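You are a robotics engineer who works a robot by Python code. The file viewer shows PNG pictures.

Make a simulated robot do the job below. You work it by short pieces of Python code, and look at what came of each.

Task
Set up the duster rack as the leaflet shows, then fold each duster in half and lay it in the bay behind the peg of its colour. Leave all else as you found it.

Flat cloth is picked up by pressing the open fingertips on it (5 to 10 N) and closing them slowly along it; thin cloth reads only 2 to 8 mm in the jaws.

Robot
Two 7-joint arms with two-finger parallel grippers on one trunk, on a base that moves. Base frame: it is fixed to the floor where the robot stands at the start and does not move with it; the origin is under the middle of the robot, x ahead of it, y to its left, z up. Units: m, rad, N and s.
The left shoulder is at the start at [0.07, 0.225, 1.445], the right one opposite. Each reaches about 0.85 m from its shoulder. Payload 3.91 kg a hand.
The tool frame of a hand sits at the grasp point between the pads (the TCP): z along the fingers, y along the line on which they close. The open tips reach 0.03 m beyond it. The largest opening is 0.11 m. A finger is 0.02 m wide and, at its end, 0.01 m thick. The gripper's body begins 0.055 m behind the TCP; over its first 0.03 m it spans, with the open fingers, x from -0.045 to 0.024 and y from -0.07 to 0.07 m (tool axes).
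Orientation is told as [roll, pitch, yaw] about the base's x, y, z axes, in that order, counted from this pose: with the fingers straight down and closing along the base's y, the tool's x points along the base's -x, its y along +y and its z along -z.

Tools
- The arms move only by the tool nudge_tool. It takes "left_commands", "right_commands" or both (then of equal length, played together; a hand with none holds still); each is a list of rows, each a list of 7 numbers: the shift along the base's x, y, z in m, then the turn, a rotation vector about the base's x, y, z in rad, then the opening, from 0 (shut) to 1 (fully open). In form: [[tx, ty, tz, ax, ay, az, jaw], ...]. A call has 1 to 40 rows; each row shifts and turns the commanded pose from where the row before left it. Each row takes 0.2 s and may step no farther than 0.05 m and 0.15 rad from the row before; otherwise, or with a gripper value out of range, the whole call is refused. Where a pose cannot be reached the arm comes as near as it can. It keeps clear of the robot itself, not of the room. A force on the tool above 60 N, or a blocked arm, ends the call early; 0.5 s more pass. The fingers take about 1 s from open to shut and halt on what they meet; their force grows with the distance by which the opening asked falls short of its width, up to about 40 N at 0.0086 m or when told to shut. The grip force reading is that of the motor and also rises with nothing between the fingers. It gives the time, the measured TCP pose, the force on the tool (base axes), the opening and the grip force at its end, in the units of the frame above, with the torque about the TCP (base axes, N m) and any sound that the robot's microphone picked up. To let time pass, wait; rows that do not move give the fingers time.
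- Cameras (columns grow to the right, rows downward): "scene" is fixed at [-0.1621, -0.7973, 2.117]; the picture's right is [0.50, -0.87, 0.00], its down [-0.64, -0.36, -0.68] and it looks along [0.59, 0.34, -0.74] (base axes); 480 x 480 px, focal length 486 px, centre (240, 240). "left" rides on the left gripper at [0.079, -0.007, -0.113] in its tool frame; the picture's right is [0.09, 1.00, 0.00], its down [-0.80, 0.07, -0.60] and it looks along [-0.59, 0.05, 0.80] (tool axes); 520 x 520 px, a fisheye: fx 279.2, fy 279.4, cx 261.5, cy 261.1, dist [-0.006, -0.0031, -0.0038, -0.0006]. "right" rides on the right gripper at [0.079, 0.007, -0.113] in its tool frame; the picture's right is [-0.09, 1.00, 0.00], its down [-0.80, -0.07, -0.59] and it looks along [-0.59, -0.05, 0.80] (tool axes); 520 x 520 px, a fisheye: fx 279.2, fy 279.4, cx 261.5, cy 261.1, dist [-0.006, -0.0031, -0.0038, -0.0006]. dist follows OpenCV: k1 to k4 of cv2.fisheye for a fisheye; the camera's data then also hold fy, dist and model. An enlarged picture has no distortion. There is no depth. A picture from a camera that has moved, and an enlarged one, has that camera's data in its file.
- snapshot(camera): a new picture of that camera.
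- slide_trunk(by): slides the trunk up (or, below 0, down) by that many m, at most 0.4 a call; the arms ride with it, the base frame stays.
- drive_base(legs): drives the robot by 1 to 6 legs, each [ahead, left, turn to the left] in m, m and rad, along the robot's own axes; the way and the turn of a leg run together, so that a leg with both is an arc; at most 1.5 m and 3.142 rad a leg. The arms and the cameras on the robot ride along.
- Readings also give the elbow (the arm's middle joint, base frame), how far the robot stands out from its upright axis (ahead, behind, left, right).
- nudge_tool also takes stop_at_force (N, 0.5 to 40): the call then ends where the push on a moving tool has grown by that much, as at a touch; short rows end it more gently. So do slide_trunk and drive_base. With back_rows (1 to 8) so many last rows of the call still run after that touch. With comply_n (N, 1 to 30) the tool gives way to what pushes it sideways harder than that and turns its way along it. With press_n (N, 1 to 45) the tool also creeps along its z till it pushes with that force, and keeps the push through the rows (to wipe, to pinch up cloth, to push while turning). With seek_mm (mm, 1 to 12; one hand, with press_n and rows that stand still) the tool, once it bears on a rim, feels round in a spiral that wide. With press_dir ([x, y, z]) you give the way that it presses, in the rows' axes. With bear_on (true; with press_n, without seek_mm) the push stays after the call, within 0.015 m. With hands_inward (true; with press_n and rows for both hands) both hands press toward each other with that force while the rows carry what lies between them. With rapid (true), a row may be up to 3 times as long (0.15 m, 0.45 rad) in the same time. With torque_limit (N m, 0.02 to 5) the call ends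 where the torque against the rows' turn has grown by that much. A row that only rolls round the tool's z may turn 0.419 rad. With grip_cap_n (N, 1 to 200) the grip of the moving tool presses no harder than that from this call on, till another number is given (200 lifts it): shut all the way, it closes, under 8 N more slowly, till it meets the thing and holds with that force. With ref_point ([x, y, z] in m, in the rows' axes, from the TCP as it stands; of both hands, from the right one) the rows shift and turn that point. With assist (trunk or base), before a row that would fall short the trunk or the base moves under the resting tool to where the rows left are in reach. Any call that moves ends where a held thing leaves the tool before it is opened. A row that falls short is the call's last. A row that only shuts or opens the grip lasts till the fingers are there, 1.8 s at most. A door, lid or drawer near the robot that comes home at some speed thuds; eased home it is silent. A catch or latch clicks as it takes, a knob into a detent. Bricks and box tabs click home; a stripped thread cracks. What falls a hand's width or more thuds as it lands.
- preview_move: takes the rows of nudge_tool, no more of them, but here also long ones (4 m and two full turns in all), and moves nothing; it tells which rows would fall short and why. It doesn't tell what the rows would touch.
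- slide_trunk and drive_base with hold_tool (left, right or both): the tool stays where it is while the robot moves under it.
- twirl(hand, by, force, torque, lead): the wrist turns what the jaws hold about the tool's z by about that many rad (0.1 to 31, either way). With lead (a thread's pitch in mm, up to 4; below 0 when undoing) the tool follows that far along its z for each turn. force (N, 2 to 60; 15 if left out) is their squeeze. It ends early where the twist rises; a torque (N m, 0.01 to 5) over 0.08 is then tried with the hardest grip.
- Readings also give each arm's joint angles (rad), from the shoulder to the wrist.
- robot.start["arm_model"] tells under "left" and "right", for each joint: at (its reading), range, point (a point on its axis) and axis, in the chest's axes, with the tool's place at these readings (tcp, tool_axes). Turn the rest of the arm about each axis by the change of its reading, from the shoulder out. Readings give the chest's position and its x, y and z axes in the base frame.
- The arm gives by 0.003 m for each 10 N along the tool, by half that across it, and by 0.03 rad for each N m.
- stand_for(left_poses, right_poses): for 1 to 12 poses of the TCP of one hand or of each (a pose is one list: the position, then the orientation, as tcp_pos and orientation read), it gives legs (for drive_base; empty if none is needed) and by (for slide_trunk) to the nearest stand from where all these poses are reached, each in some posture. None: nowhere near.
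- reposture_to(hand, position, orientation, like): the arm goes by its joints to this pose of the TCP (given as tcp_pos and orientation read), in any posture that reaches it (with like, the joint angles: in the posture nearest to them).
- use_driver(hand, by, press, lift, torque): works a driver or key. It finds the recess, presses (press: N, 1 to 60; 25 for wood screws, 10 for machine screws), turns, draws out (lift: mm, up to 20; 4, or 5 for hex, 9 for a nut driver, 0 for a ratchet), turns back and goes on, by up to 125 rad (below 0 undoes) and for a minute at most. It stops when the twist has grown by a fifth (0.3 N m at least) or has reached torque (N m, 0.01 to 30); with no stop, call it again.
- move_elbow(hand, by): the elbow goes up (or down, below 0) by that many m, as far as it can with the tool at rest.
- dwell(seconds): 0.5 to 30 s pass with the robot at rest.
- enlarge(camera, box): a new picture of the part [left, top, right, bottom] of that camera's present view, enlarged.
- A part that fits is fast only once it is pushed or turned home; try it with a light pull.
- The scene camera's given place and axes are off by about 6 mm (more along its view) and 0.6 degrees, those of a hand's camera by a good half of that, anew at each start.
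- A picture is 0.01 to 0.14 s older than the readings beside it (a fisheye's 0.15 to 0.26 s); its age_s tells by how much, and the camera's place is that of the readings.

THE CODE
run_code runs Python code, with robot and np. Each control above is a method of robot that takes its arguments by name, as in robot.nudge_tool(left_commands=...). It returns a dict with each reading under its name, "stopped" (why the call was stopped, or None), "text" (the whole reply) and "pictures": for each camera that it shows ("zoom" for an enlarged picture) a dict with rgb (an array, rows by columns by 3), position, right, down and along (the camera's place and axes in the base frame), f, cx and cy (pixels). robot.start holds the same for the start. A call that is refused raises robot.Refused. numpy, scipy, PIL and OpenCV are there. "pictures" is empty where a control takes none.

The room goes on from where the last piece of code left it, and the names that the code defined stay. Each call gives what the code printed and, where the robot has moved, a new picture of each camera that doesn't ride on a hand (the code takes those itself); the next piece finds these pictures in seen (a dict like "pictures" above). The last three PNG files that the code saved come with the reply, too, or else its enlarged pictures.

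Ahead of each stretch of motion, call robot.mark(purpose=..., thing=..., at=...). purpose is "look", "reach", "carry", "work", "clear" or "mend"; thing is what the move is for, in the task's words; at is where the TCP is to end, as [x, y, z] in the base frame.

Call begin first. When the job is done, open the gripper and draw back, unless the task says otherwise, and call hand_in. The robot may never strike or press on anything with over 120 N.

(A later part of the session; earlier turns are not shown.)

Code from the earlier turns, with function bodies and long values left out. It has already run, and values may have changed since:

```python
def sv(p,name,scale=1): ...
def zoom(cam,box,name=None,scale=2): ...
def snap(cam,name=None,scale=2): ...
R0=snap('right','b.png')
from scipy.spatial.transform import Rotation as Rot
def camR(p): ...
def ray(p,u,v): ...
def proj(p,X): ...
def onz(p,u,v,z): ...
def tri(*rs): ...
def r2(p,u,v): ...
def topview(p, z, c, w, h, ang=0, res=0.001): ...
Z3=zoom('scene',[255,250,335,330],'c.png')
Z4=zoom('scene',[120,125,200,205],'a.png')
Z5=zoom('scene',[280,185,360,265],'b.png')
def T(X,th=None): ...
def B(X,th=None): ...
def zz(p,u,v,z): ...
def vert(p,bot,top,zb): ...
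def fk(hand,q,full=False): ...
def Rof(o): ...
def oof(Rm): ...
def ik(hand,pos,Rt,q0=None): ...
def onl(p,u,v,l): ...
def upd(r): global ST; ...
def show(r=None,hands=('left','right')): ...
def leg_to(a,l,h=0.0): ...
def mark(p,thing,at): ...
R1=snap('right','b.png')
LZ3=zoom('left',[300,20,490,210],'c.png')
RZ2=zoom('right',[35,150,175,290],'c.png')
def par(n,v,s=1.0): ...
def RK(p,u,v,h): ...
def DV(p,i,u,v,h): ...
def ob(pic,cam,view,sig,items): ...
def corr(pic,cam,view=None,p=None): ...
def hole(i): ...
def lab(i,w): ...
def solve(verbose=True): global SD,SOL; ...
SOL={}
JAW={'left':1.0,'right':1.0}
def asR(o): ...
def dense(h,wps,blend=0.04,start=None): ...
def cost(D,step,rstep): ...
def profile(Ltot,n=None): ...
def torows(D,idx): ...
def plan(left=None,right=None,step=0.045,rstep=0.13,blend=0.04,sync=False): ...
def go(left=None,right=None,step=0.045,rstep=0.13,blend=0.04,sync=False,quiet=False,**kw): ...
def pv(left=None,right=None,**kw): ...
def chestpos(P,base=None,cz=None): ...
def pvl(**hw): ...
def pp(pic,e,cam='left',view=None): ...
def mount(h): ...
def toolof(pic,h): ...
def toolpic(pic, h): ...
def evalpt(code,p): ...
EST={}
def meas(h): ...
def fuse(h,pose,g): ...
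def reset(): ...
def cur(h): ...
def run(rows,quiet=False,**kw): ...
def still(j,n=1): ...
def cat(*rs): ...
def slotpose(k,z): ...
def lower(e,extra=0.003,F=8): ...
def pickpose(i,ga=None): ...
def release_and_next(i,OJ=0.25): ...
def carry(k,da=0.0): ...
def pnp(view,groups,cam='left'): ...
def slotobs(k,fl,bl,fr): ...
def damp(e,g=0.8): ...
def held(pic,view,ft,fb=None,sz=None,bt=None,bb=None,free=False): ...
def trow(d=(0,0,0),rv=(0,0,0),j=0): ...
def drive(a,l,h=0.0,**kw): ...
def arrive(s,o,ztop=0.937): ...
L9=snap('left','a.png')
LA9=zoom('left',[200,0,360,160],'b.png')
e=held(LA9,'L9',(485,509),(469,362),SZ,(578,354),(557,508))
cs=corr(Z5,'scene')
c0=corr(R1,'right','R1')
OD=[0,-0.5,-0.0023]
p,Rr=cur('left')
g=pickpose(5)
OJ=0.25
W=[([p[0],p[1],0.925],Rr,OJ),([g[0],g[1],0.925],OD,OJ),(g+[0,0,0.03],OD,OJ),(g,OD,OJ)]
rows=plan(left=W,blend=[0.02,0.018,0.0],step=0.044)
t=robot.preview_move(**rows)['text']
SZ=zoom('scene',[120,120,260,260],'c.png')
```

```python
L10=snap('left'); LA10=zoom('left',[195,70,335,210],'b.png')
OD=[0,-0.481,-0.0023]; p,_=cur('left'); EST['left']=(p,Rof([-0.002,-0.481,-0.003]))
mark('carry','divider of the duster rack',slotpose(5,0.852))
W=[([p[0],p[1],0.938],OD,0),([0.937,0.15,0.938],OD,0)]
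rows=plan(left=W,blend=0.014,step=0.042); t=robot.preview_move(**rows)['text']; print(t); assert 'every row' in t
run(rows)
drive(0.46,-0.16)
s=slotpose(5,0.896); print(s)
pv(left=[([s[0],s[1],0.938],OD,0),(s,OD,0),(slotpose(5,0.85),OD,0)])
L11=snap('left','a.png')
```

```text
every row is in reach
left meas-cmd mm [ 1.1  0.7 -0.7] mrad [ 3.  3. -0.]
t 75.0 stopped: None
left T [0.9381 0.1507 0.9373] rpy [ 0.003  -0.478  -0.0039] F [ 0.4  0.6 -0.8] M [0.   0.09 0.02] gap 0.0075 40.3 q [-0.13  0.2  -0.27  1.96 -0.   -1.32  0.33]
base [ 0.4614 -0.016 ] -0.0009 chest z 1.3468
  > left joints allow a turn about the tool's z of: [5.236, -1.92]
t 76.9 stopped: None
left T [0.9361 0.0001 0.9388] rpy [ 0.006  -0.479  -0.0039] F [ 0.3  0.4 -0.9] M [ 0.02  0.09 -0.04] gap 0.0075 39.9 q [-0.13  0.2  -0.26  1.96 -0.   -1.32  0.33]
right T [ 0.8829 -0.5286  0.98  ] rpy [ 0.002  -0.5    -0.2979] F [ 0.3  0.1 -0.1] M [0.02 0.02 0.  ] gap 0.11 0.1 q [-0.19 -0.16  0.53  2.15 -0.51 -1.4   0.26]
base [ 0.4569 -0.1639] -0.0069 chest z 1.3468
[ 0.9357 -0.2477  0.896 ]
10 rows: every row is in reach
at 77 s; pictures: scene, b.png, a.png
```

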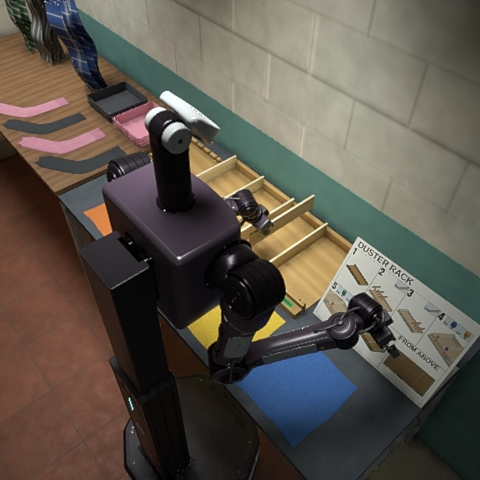

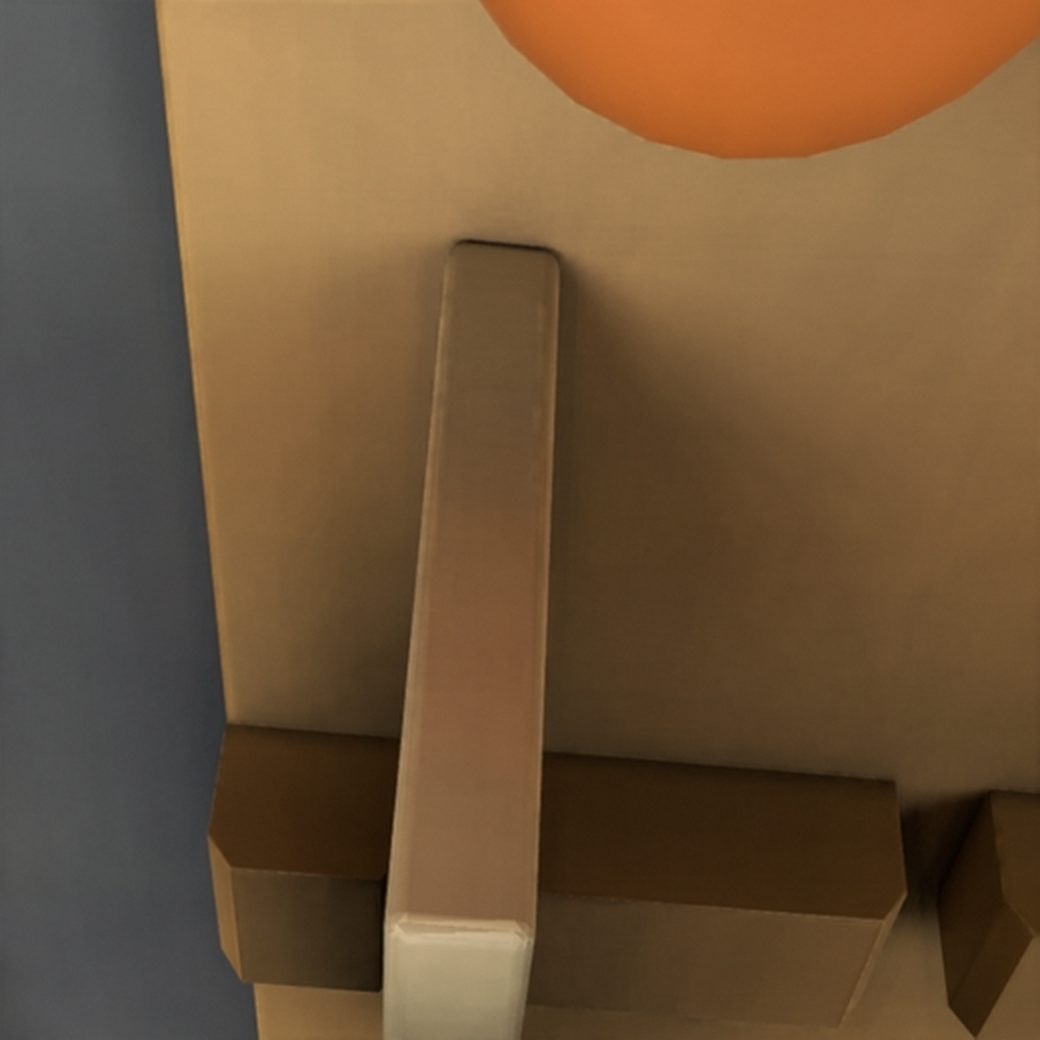

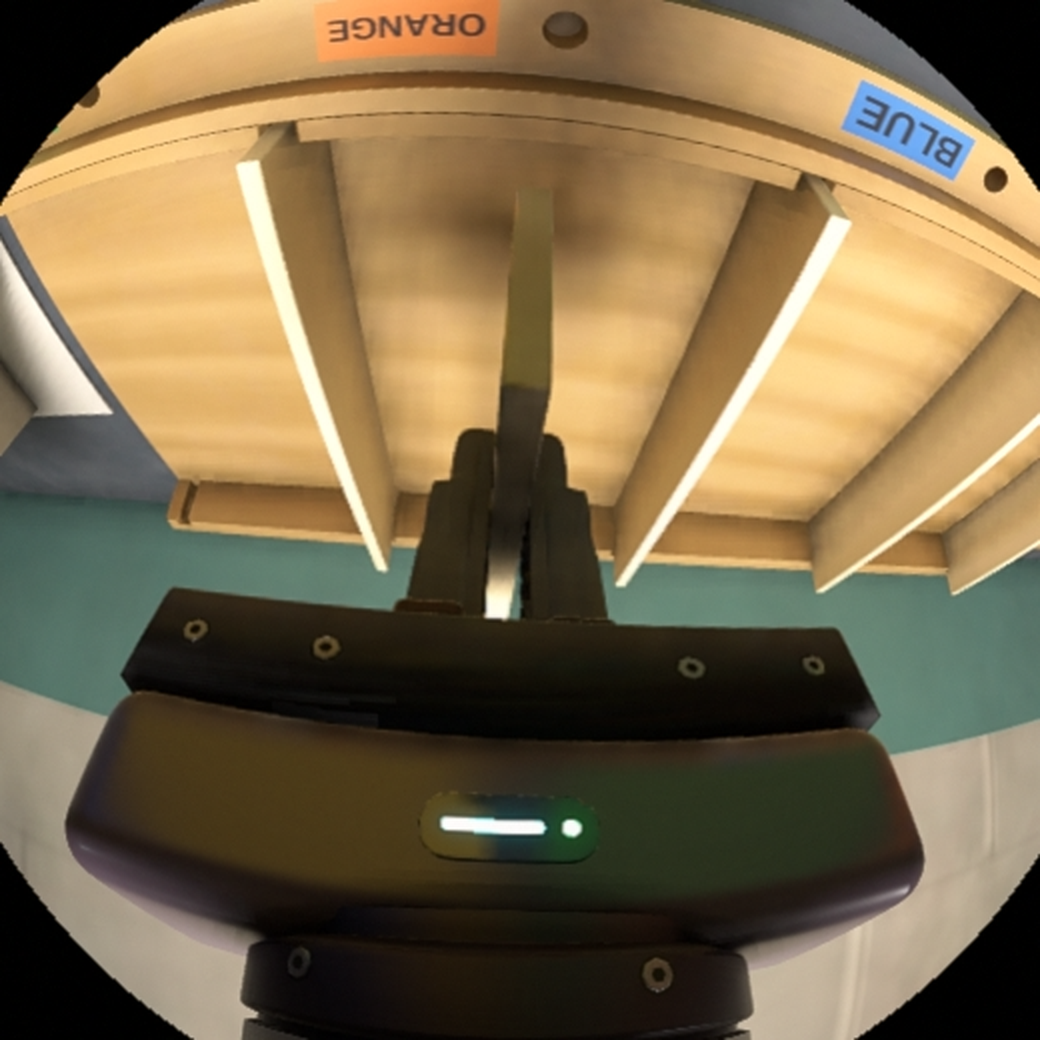

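```python
LA11=zoom('left',[195,70,335,210],'b.png'); SZ=zoom('scene',[240,170,320,250],'c.png'); LB11=zoom('left',[150,0,310,160],'a.png')
```

```text
at 77 s; pictures: b.png, c.png, a.png
```

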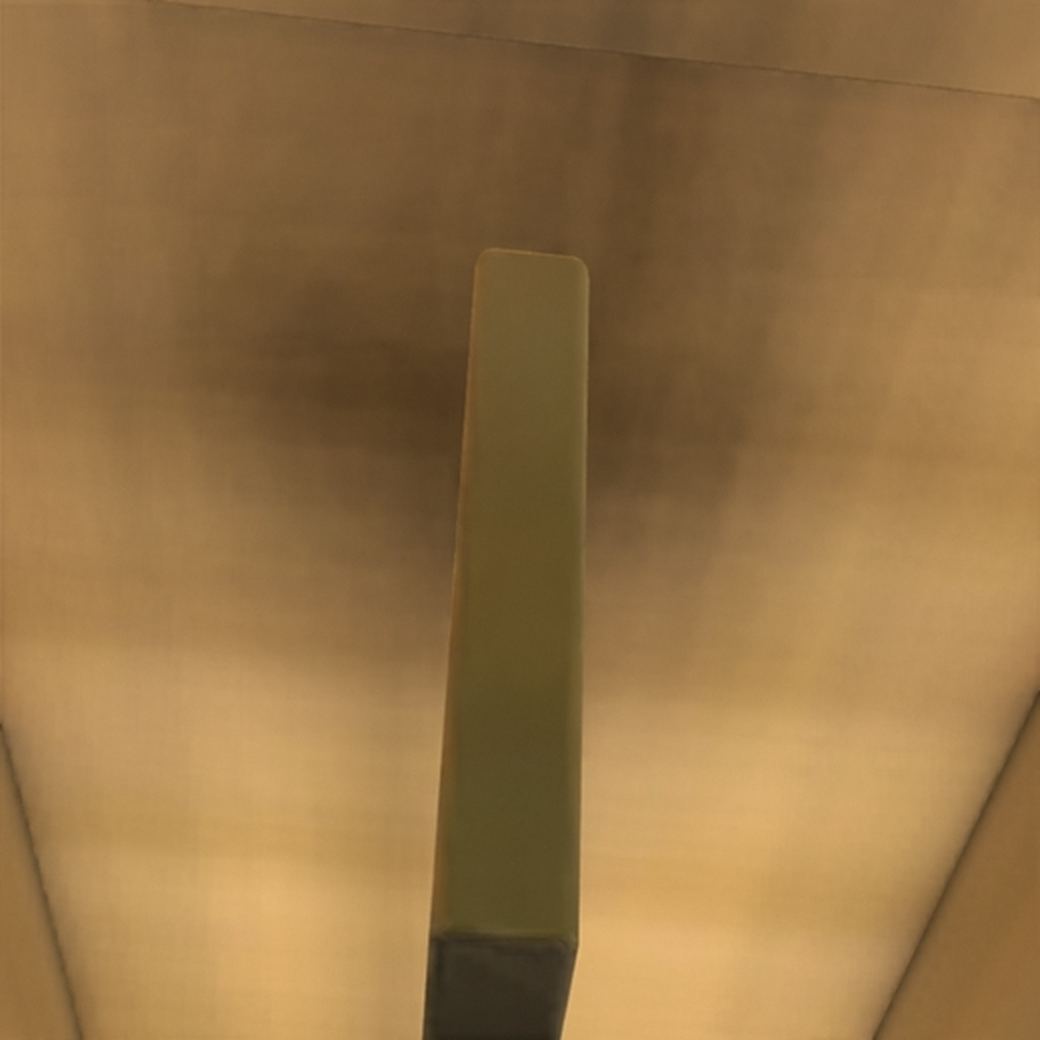

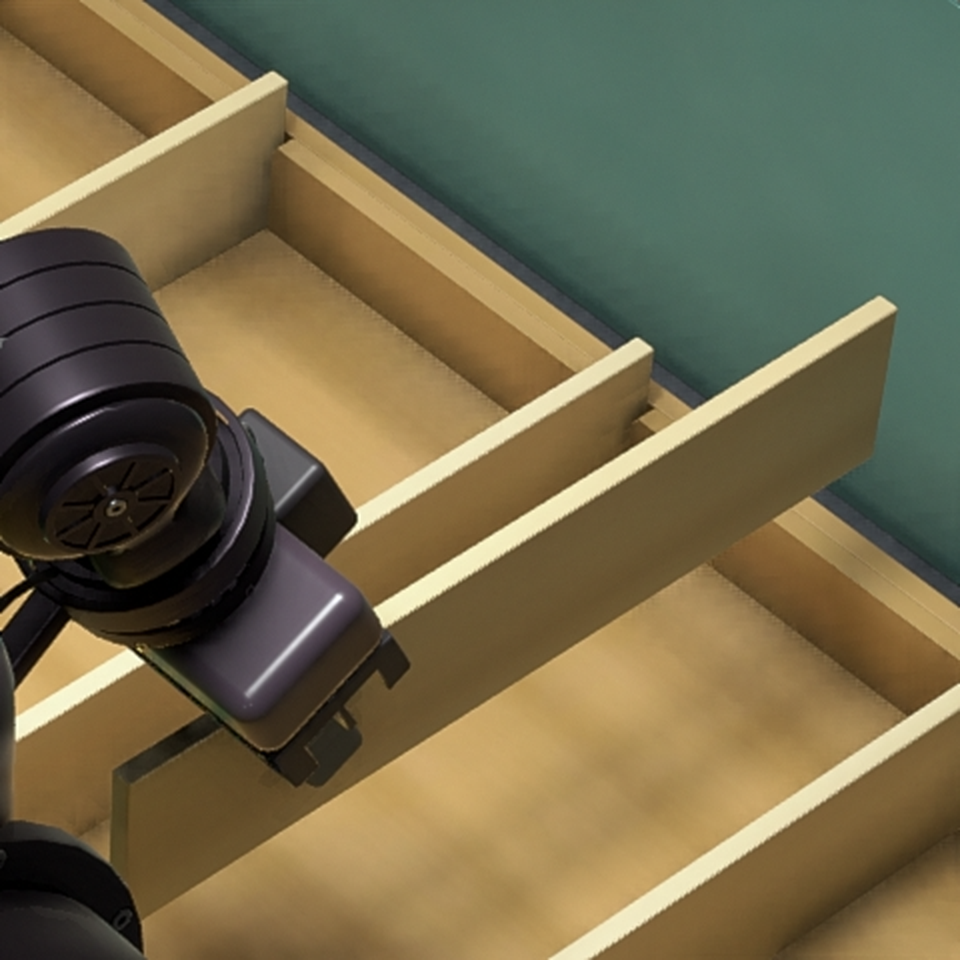

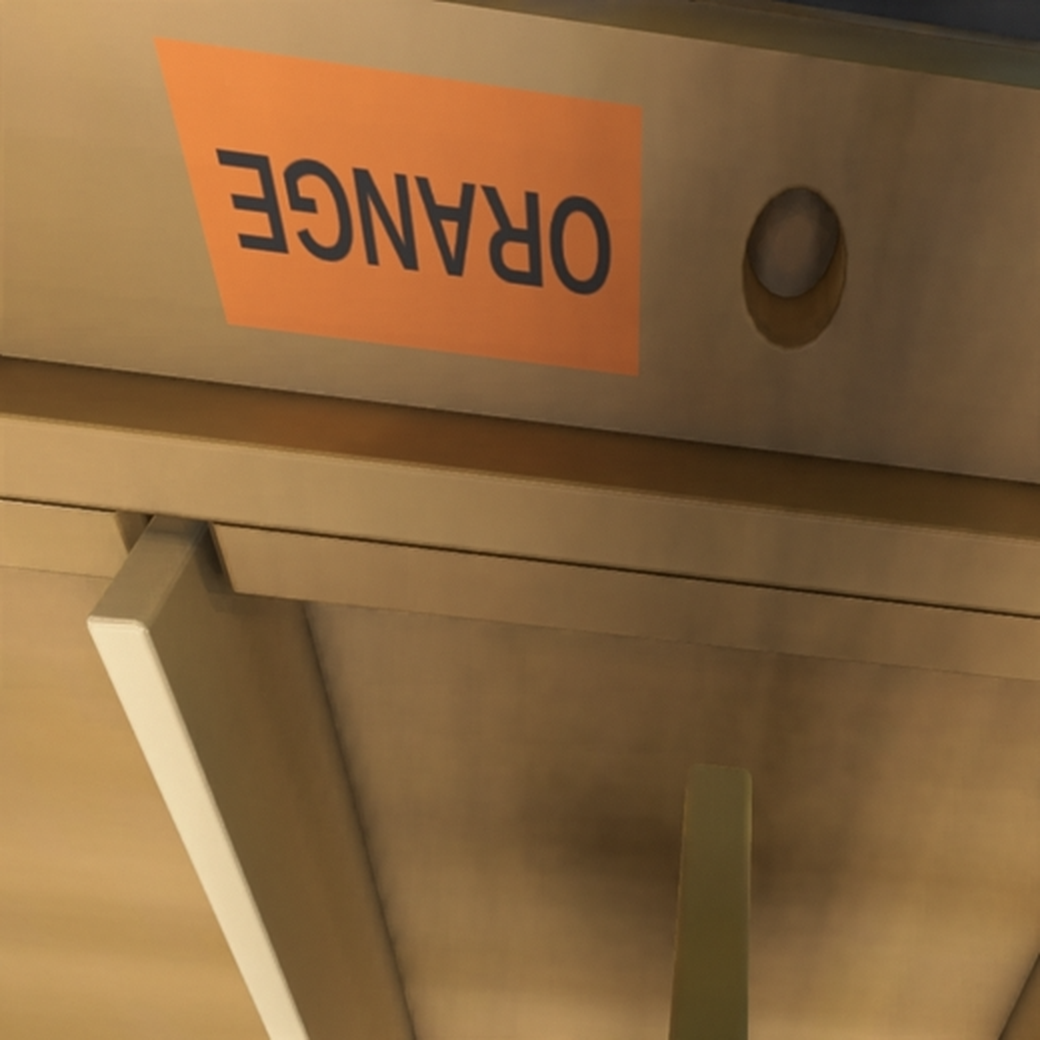

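```python
ob(LB11,'left','L11',1.5,[(hole(2),(795,267)),(lab(2,'FL'),(642,108)),(lab(2,'BL'),(638,375)),(lab(2,'FR'),(154,37)),(lab(2,'BR'),(228,324))])
ob(L11,'left','L11',1.0,[(hole(1),(995,179)),(lab(1,'BR'),(840,129)),(lab(1,'BL'),(954,181)),('R(Hi,-2*P+sw,hf)',(200,484)),('R(Hs+tr,-W,hr)',(171,527))])
ob(LA9,'left','L9',1.5,slotobs(4,(392,339),(386,449),(528,361))+[(lab(2,'BR'),(575,119))]); ob(L9,'left','L9',1.0,[(hole(2),(860,48)),('R(Hi,-2*P+sw,hf)',(248,567))])
solve(False); print({k:round(SOL[k],4) for k in 'ra rl ryaw zt Hs Ld hf hr hl hu hv P leftp0 leftp1 leftp2 leftr0 leftr1 leftr2 L11p0 L11p1 L11p2'.split()})
e=held(LA11,'L11',(504,936),(534,253),SZ,(888,301),(872,457),free=True)
print(cur('left')[0],'rack centre',RK(SOL,0,0,0))
cs=corr(SZ,'scene'); p,Rr=cur('left')
for uv,l in (((410,666),-0.06),((383,630),-0.06),((355,520),-0.015),((320,460),-0.015),((350,585),-0.055)):
    X=onl(cs,uv[0]/2,uv[1]/2,p[1]+l); d=X-p; print(uv,'tool',Rr.T@d,'margin a at seat',0.896+0.585*(0.852+d[2]-0.797)-(0.937+d[0]))
```

```text
{'ra': np.float64(1.0302), 'rl': np.float64(0.0948), 'ryaw': np.float64(-0.0003), 'zt': np.float64(0.7913), 'Hs': np.float64(0.1538), 'Ld': np.float64(0.3051), 'hf': np.float64(0.0097), 'hr': np.float64(0.0465), 'hl': np.float64(0.0286), 'hu': np.float64(-0.1803), 'hv': np.float64(0.0), 'P': np.float64(0.1721), 'leftp0': np.float64(0.0036), 'leftp1': np.float64(-0.002), 'leftp2': np.float64(-0.0029), 'leftr0': np.float64(0.0082), 'leftr1': np.float64(0.0029), 'leftr2': np.float64(0.0028), 'L11p0': np.float64(0.0014), 'L11p1': np.float64(0.0005), 'L11p2': np.float64(0.0003)}
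du,dv,h mm [-3.6 78.4 96. ] rpy mrad [  3.1   0.5 -10.6] res [ 0.3  0.  -0.1  0.6  0.  -1.1 -0.4  0.  -0.3  1.2 -0.1 -1.1]
 near bottom [-156.1   80.1   96. ] far bottom [149.   76.7  95.9] Hs 0.15383577947682714
[0.9361 0.0001 0.9388] rack centre [1.0302 0.0948 0.7913]
(410, 666) tool [-0.0197 -0.0597 -0.0662] margin a at seat 0.043838268729425756
(383, 630) tool [-0.0192 -0.0596 -0.0903] margin a at seat 0.06770543027497611
(355, 520) tool [-0.0417 -0.0146 -0.063 ] margin a at seat 0.02714161156696504
(320, 460) tool [-0.0429 -0.0144 -0.098 ] margin a at seat 0.06070261149485323
(350, 585) tool [-0.02   -0.0545 -0.1105] margin a at seat 0.08698832443593518
at 77 s; pictures: none, as the robot has not moved
```

```python
p,Rr=cur('left'); o5=Rot.from_rotvec([-0.002,0,0.009]).as_matrix()@Rr
s=p+np.array([0.0034,-0.2512,-0.043]); print(s)
arrive(s,o5,ztop=p[2])
L12=snap('left','a.png'); LA12=zoom('left',[195,60,335,200],'b.png'); SZ=zoom('scene',[270,230,370,330],'c.png')
```

```text
[ 0.9395 -0.2511  0.8958]
every row is in reach
left meas-cmd mm [ 0.1  1.1 -1.8] mrad [-2.  1.  1.]
t 79.7 stopped: None
left T [ 0.9397 -0.25    0.894 ] rpy [ 0.001  -0.478   0.0081] F [-0.4 -0.7  0. ] M [0.02 0.1  0.01] gap 0.0075 40.1 q [ 0.39  0.01 -1.09  1.4   0.34 -1.34  0.76]
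base [ 0.4569 -0.1639] -0.0069 chest z 1.3469
  > left joints allow a turn about the tool's z of: [6.283, -0.873]
at 80 s; pictures: scene, a.png, b.png, c.png
```

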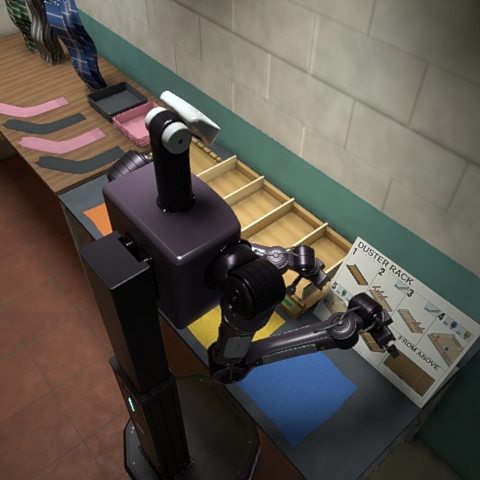

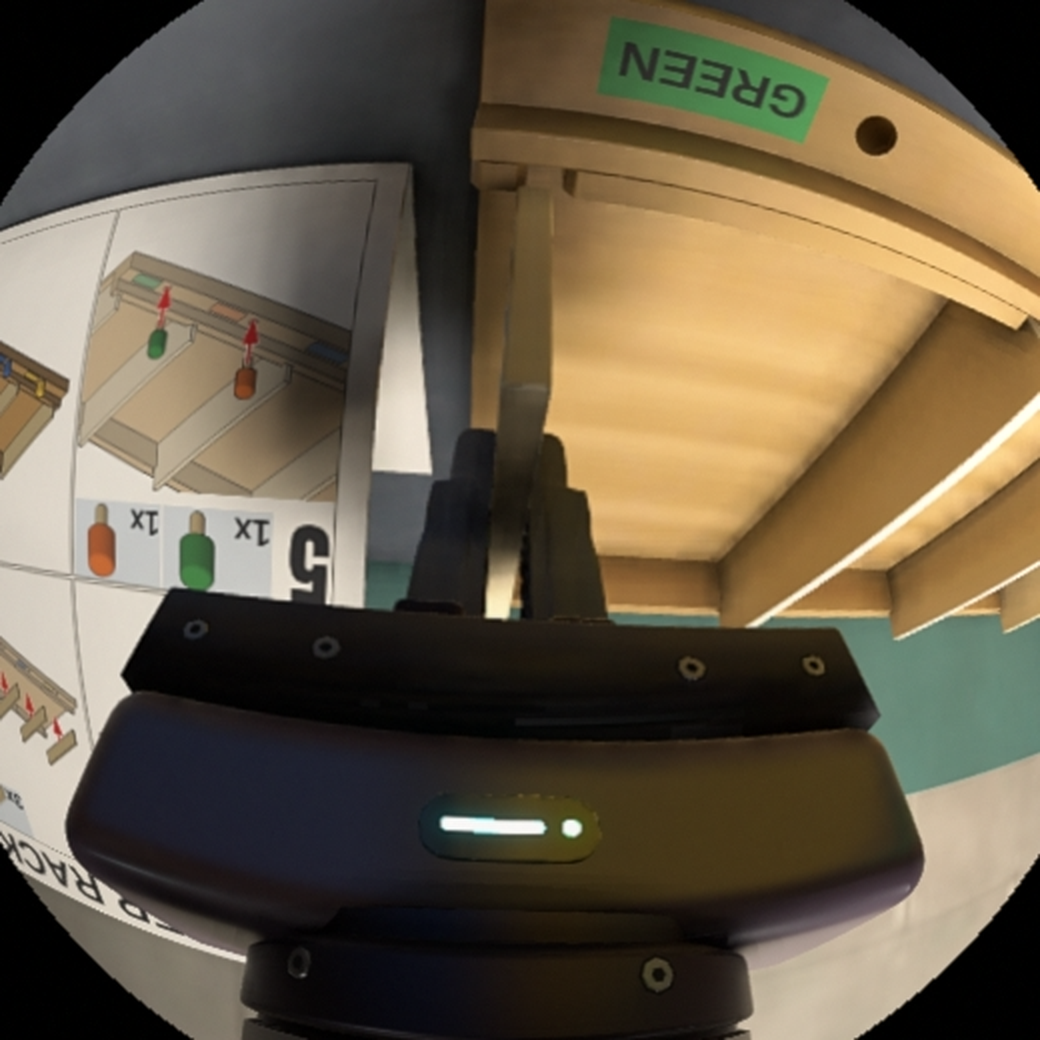

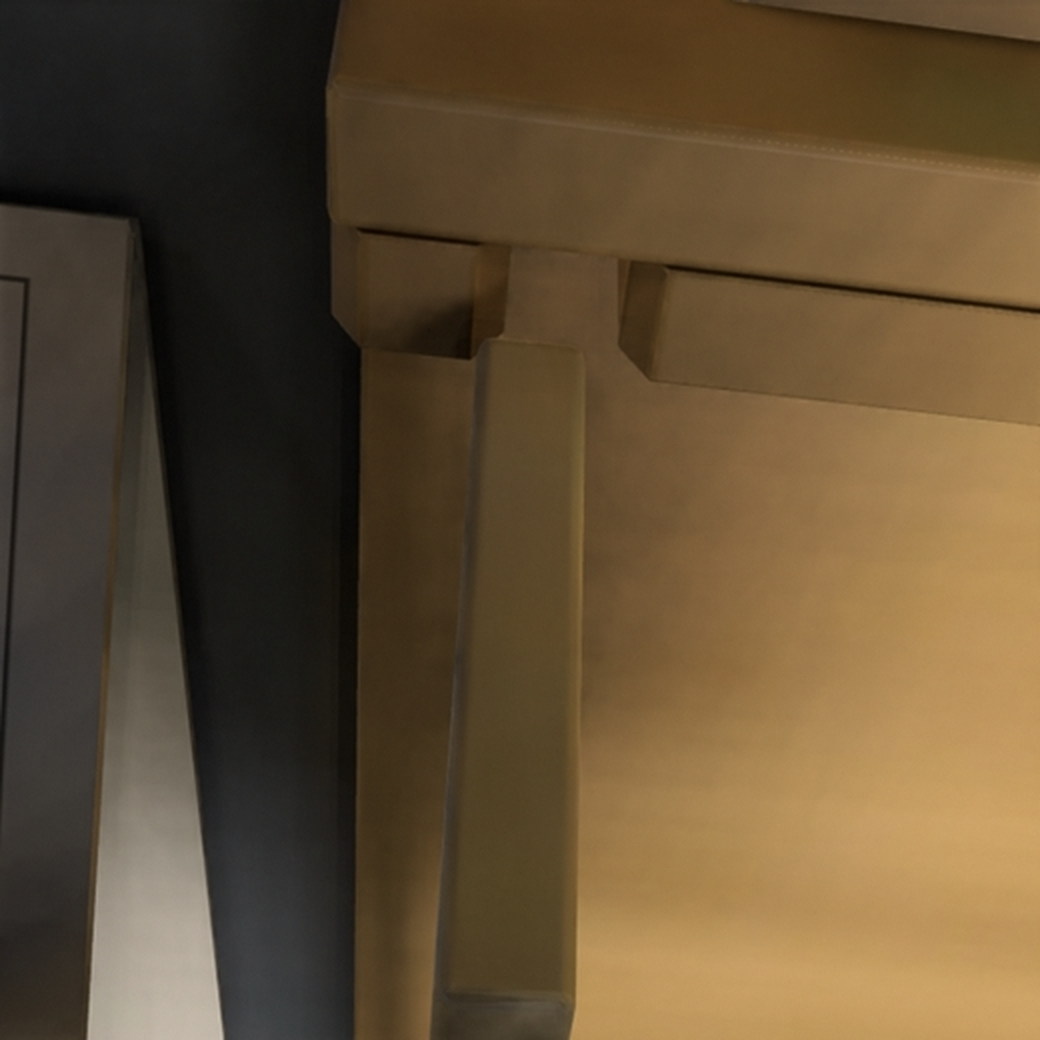

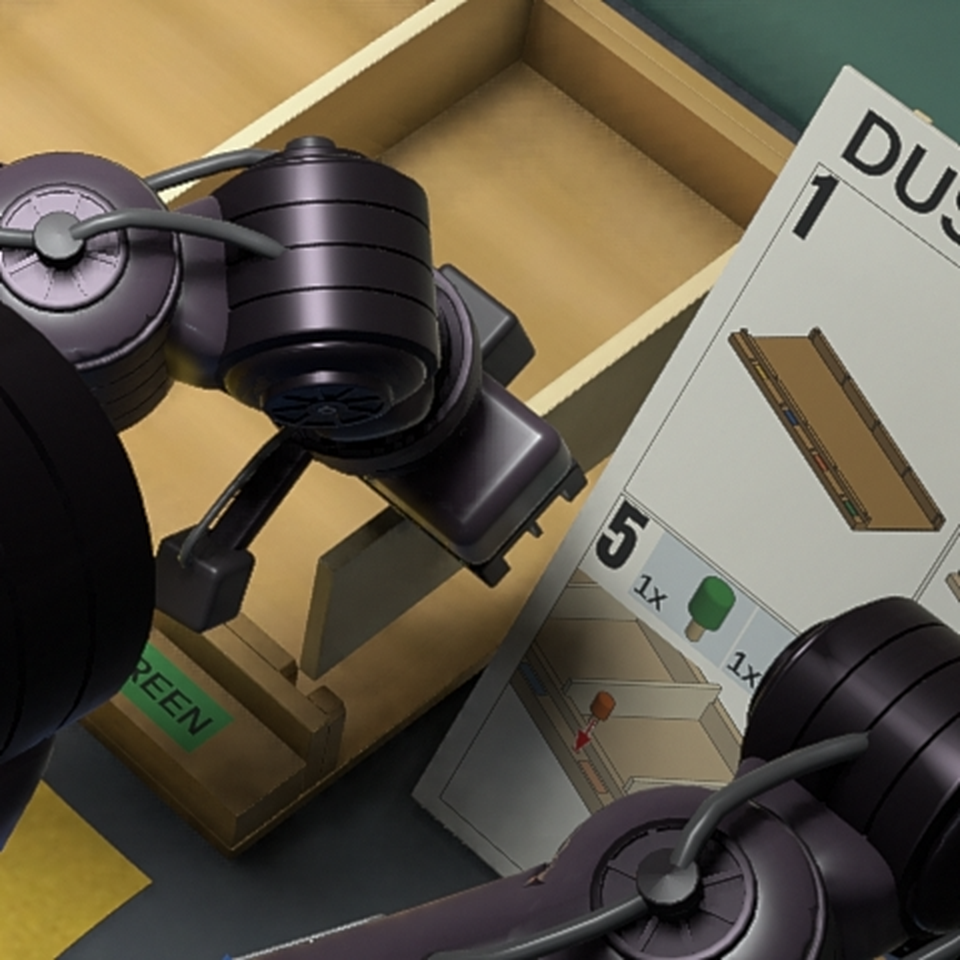

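```python
pnp('L12',[(LA12,1.5,slotobs(5,(477,243),(471,358),(667,266))+[('R(-Hi,-2*P+sw+ch,hr)',(650,380))]),(L12,1.0,[(hole(3),(876,135)),(lab(3,'FR'),(611,17)),(lab(3,'BR'),(598,92)),(lab(3,'FL'),(830,76)),(lab(3,'BL'),(805,144)),('R(Hi,-P-sw,hf)',(719,560))])])
e=held(LA12,'L12',(509,995),(535,341),SZ,(927,115),None,free=True)
cs=corr(SZ,'scene')
print(proj(cs,B(RK(SOL,e[0][0]-SOL['Ld']/2,-2*SOL['P']+e[0][1]-0.0037,e[0][2])))*2)
SZ2=zoom('scene',[350,225,380,255],'c.png')
```

```text
pnp [-0.2  0.9 -1.2 -0.4 -0.2  0.3] res [-0.3  0.8 -0.9 -0.3  1.1  0.8  0.3 -0.7  1.3 -0.2  0.1 -1.4 -0.7 -0.2  0.3  0.5 -0.8 -0.8 -0.9  1.5]
du,dv,h mm [ 0.8 -1.4 53.5] rpy mrad [1.7 0.9 6.7] res [ 0.1  0.   0.2  0.3  0.   0.7 -0.2 -0.   0.2  0.1]
 near bottom [-151.8   -2.4   53.7] far bottom [153.3  -0.5  53.4] Hs 0.15383577947682714
[311.5951 676.9282]
at 80 s; pictures: c.png
```

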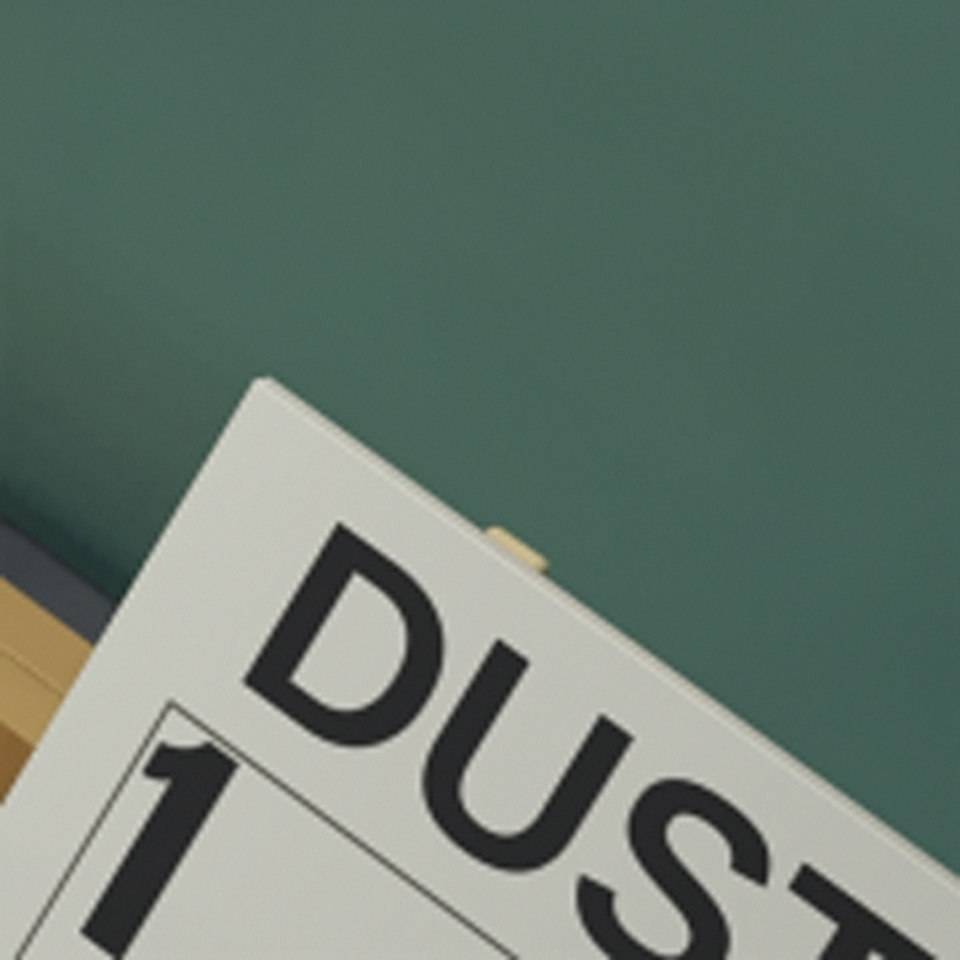

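```python
e=held(LA12,'L12',(509,995),(535,341),SZ,(924.6,114.9),None,free=True)
mark('work','divider of the duster rack',slotpose(5,0.852))
r=lower(damp(e,0.85),extra=0.008,F=7)
L13=snap('left','a.png'); LA5=zoom('left',[195,60,335,200],'b.png'); SZ=zoom('scene',[270,230,370,330],'c.png')
```

```text
du,dv,h mm [ 0.9 -0.9 53. ] rpy mrad [1.6 3.2 9.8] res [ 0.1  0.   0.   0.3  0.   1.  -0.1 -0.   0.3  0. ]
 near bottom [-151.7   -2.4   53.5] far bottom [153.4   0.5  52.5] Hs 0.15383577947682714
left meas-cmd mm [0.8 0.5 8.9] mrad [-0. -1. -1.]
t 82.5 stopped: stopped in row 11 (left hand): the force on the tool changed by as much as was asked; the commanded pose now lies on the row's line, as far along as the tool got
left T [ 0.9396 -0.2487  0.8529] rpy [ 0.003  -0.48   -0.0029] F [ 0.8 -0.  -0.5] M [-0.01 -0.08  0.01] gap 0.0075 40.3 q [ 0.36 -0.01 -1.08  1.28  0.33 -1.22  0.77]
base [ 0.457 -0.164] -0.0069 chest z 1.3468
  > left joints allow a turn about the tool's z of: [5.76, -0.524]
  > stopped in row 11 (left hand): the force on the tool changed by as much as was asked; the commanded pose now lies on the row's line, as far along as the tool got
at 82 s; pictures: scene, a.png, b.png, c.png
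```

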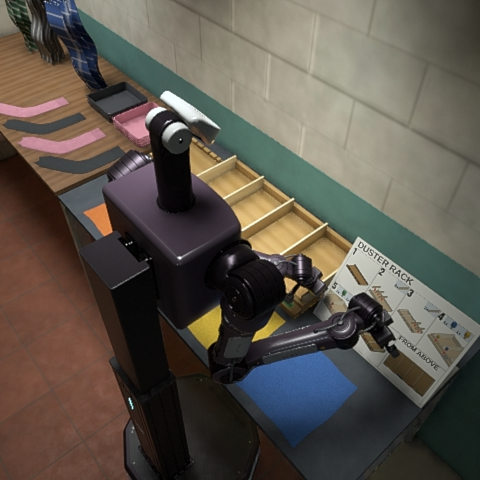

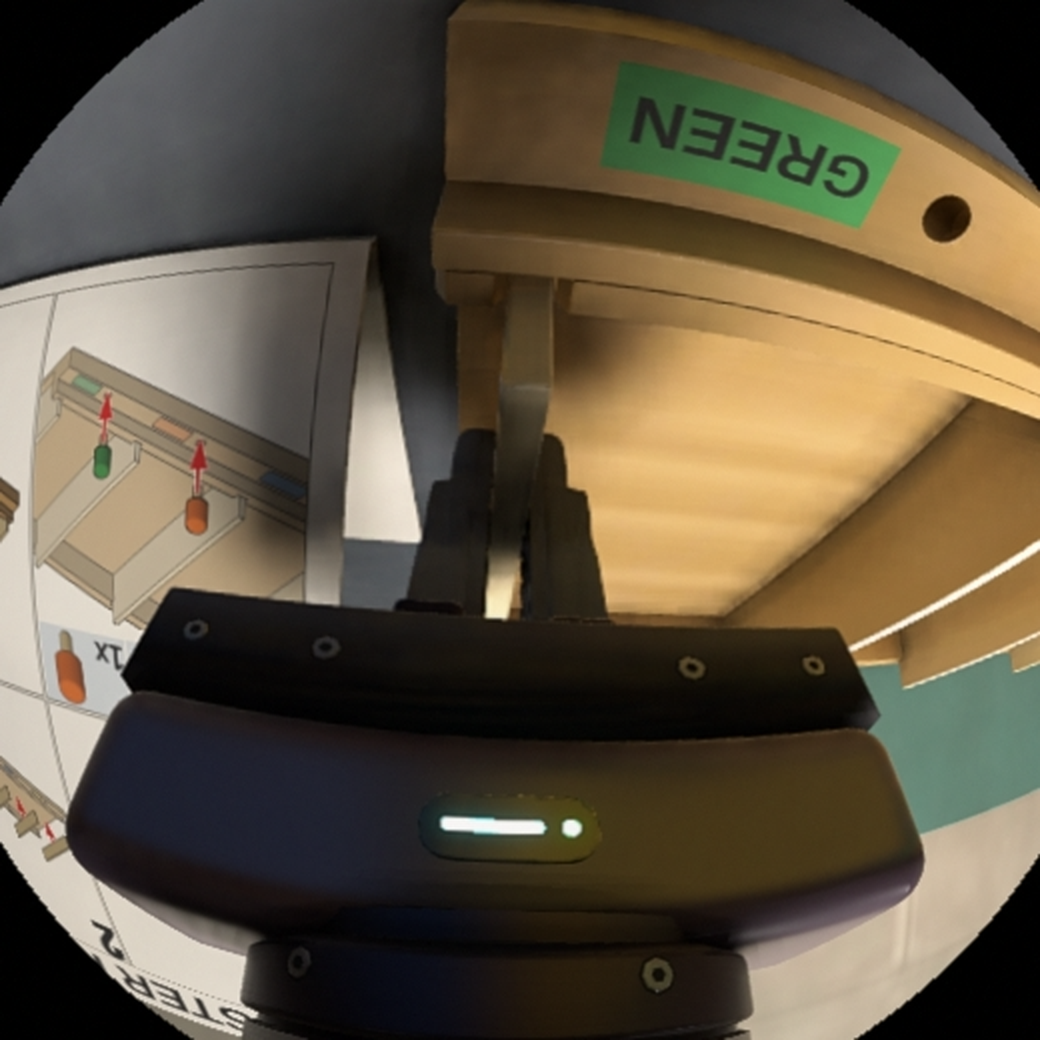

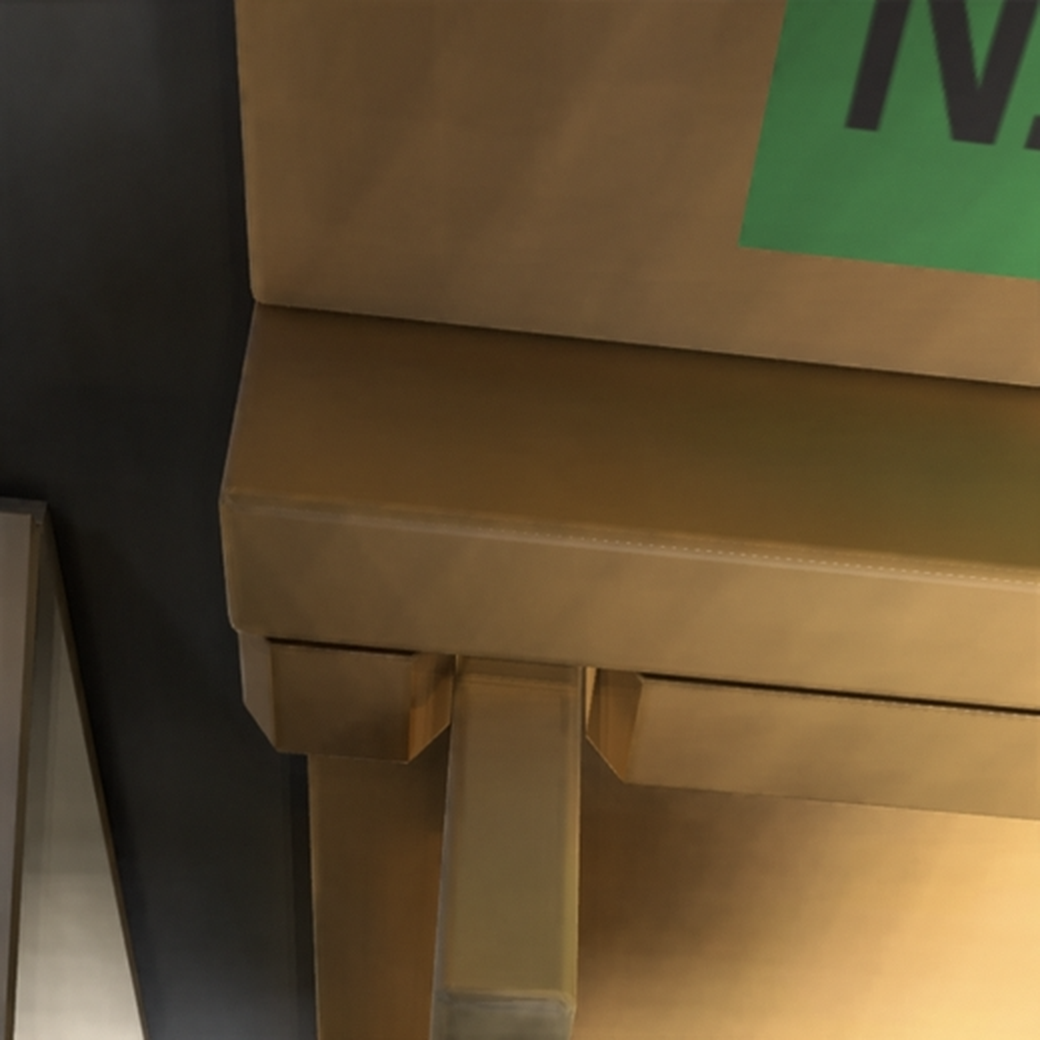

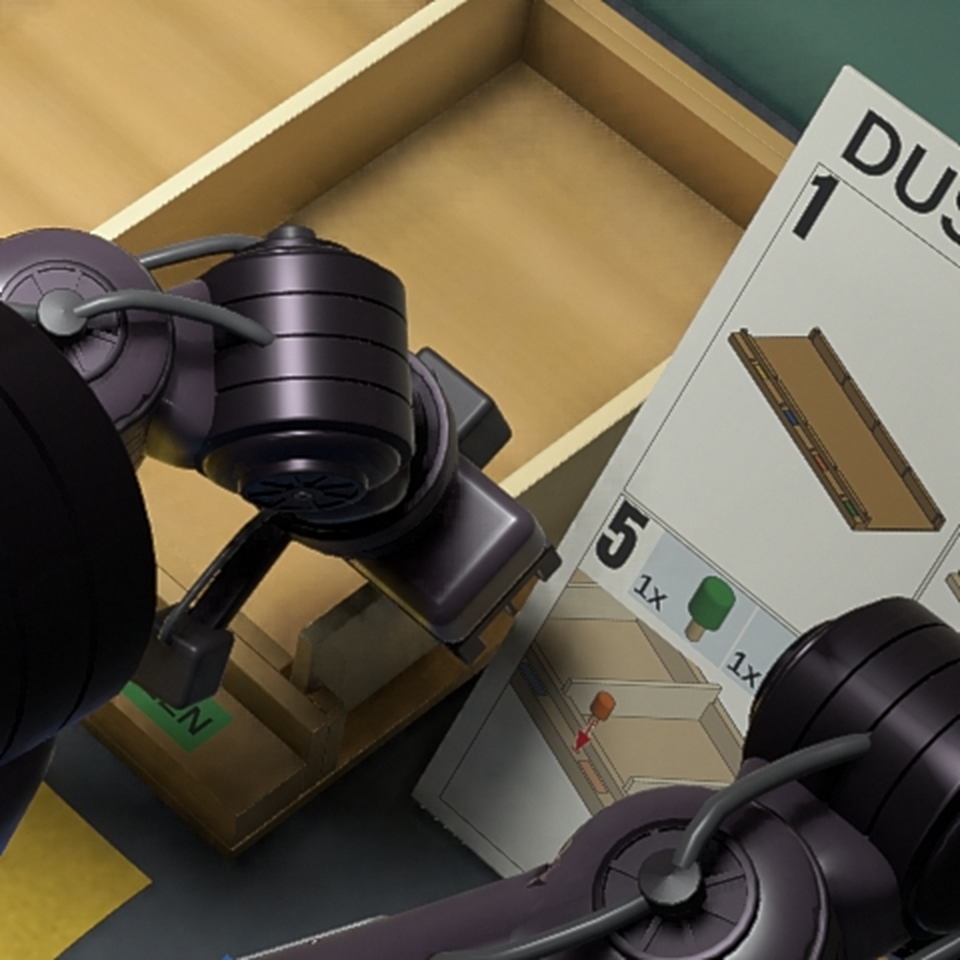

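```python
cZ4=corr(Z4,'scene'); cL=corr(LZ3,'left','L1')
PEG={}
for k,a,b in (('orange',(446,648),(147,603)),('yellow',(353,564),(284,622)),('green',(263,483),(422,639)),('blue',(175,404),(559,656))):
    X,er=tri(r2(cZ4,*a),r2(cL,*b)); PEG[k]=T(X); print(k,T(X),np.round(er,4))
X=B(PEG['orange']); dist=(X-cZ4['position'])@cZ4['along']; print('head dia',85/2/cZ4['f']*dist)
for z in (0.81,0.815,0.82,0.825): 
    P0=PEG['orange'].copy(); P0[2]=z; dirc=T(cZ4['position'])-P0; dirc[2]=0; dirc/=np.linalg.norm(dirc); print(z,proj(cZ4,B(P0+0.0145*dirc))*2)
c=corr(LB11,'left','L11'); zl=SOL['zt']+SOL['hl']
print('hole dia',np.linalg.norm(onz(c,742/2,275/2,zl)-onz(c,848/2,259/2,zl)),np.linalg.norm(onz(c,798/2,186/2,zl)-onz(c,790/2,349/2,zl)), 'ledge z',zl)
print('stand ledge z',[ (z,T(onz(cZ4,468/2,801/2,z)),T(onz(cL,57/2,560/2,z))) for z in (0.81,0.815)])
HOLE={k:evalpt(hole(i),SOL) for i,k in enumerate(('yellow','blue','orange','green'))}; print(HOLE)
OP=[0,-0.3,0]
for bl in (0.02,-0.01):
    off=np.array([0,-0.164-bl,0]); W=[([0.93,-0.22,0.93],OD)]
    for k in ('yellow','blue','orange','green'):
        g=PEG[k]+off; h=HOLE[k]+off
        W+=[([g[0]-0.005,g[1],0.91],OP),([g[0]-0.005,g[1],0.86],OP),([g[0]-0.005,g[1],0.925],OP),([h[0]-0.005,h[1],0.925],OP),([h[0]-0.005,h[1],0.86],OP),([h[0]-0.005,h[1],0.91],OP)]
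    print(bl,pvl(left=W[:13])); print(bl,pvl(left=W[:1]+W[13:]))
```

```text
orange [0.8521 0.5349 0.8521] [0.0007 0.0007]
yellow [0.8524 0.5898 0.8528] [0.0002 0.0002]
green [0.8527 0.6462 0.8527] [0.0001 0.0001]
blue [0.8531 0.7035 0.8525] [0.0003 0.0003]
head dia 0.02831514613180928
0.81 [462.7016 771.1573]
0.815 [461.0112 759.9384]
0.82 [459.3144 748.6773]
0.825 [457.6112 737.3739]
hole dia 0.013651924661877625 0.013608592194430927 ledge z 0.8198867223376503
stand ledge z [(0.81, array([0.8381, 0.5085, 0.81  ]), array([0.8346, 0.5056, 0.81  ])), (0.815, array([0.8354, 0.5035, 0.815 ]), array([0.8356, 0.5047, 0.815 ]))]
{'yellow': array([0.85  , 0.3529, 0.8199]), 'blue': array([0.8499, 0.1809, 0.8199]), 'orange': array([0.8499, 0.0088, 0.8199]), 'green': array([ 0.8498, -0.1632,  0.8199])}
0.02 every row is in reach
0.02 left hand would fall short: row 11, 12, 13 (row 11: the arm would meet the robot's body; short by 0.008 m and 0.0 rad; no clear posture reaches the last pose from here; it does with the base -0.071 m ahead and -0.071 to the left; it does with the tool turned by [-0.227, 0.087, -0.07] rad about the base axes; with assist the robot looks for a place from which the rows are in reach)
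-0.01 every row is in reach
-0.01 every row is in reach
at 82 s; pictures: scene
```

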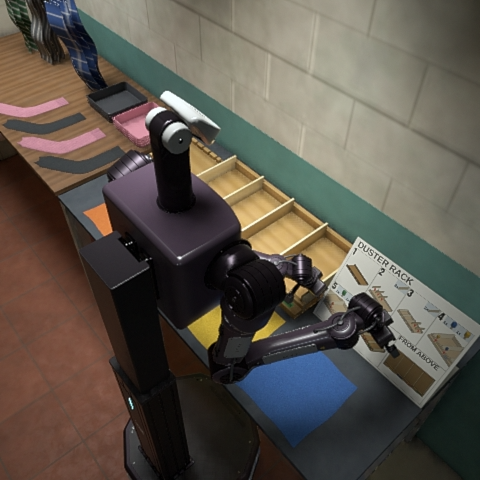

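```python
p,Rr=cur('left')
mark('clear','divider of the duster rack',[0.90,-0.15,0.93])
run({'left_commands':still(0.22)},quiet=True)
PJ=0.42; PZ=0.863; PA=-0.0065
def pegpose(k): return np.array([PEG[k][0]+PA,PEG[k][1],PZ])
g=pegpose('yellow')
mark('reach','yellow peg',g)
go(left=[([p[0]-0.02,p[1],0.925],Rr,0.22),([0.85,0.20,0.93],OP,PJ)],blend=0.015)
drive(0.457,-0.01)
go(left=[([g[0],g[1],0.925],OP,PJ),(g+[0,0,0.035],OP,PJ)],blend=0.02)
L14=snap('left','a.png'); LA14=zoom('left',[190,90,330,230],'b.png')
```

```text
left meas-cmd mm [-1.3 -0.9 -0.6] mrad [-3.  0. -4.]
t 88.8 stopped: None
left T [0.8487 0.1991 0.9294] rpy [-0.003  -0.3    -0.0029] F [0.1 0.3 1. ] M [-0.01 -0.03  0.01] gap 0.0466 0.0 q [-0.1  -0.17  0.36  2.    0.94 -1.56 -1.34]
base [ 0.4569 -0.1639] -0.0069 chest z 1.3465
  > left joints allow a turn about the tool's z of: [0.175, -4.712]
t 91.3 stopped: None
left T [0.846  0.353  0.9304] rpy [-0.003  -0.3     0.0051] F [ 0.4 -0.1  0.9] M [ 0.02  0.02 -0.02] gap 0.0466 0.1 q [-0.09 -0.15  0.35  1.99  1.02 -1.57 -1.4 ]
right T [ 0.885  -0.3731  0.9824] rpy [-0.001  -0.498  -0.2879] F [ 0.3 -0.8  0.3] M [ 0.   -0.01 -0.01] gap 0.11 0.0 q [-0.19 -0.16  0.52  2.15 -0.51 -1.4   0.26]
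base [ 0.4556 -0.0147] 0.0061 chest z 1.3464
left meas-cmd mm [-1.  -1.5  2.5] mrad [-3. -0.  4.]
t 93.9 stopped: None
left T [0.8449 0.5884 0.9005] rpy [-0.003  -0.3     0.0051] F [ 1.6 -0.2  0. ] M [ 0.   -0.04 -0.02] gap 0.0466 0.0 q [ 0.41  0.12  1.06  1.36  0.63 -1.51 -1.69]
base [ 0.4556 -0.0147] 0.0061 chest z 1.3464
  > left joints allow a turn about the tool's z of: [4.363, -6.283]
at 94 s; pictures: scene, a.png, b.png
```

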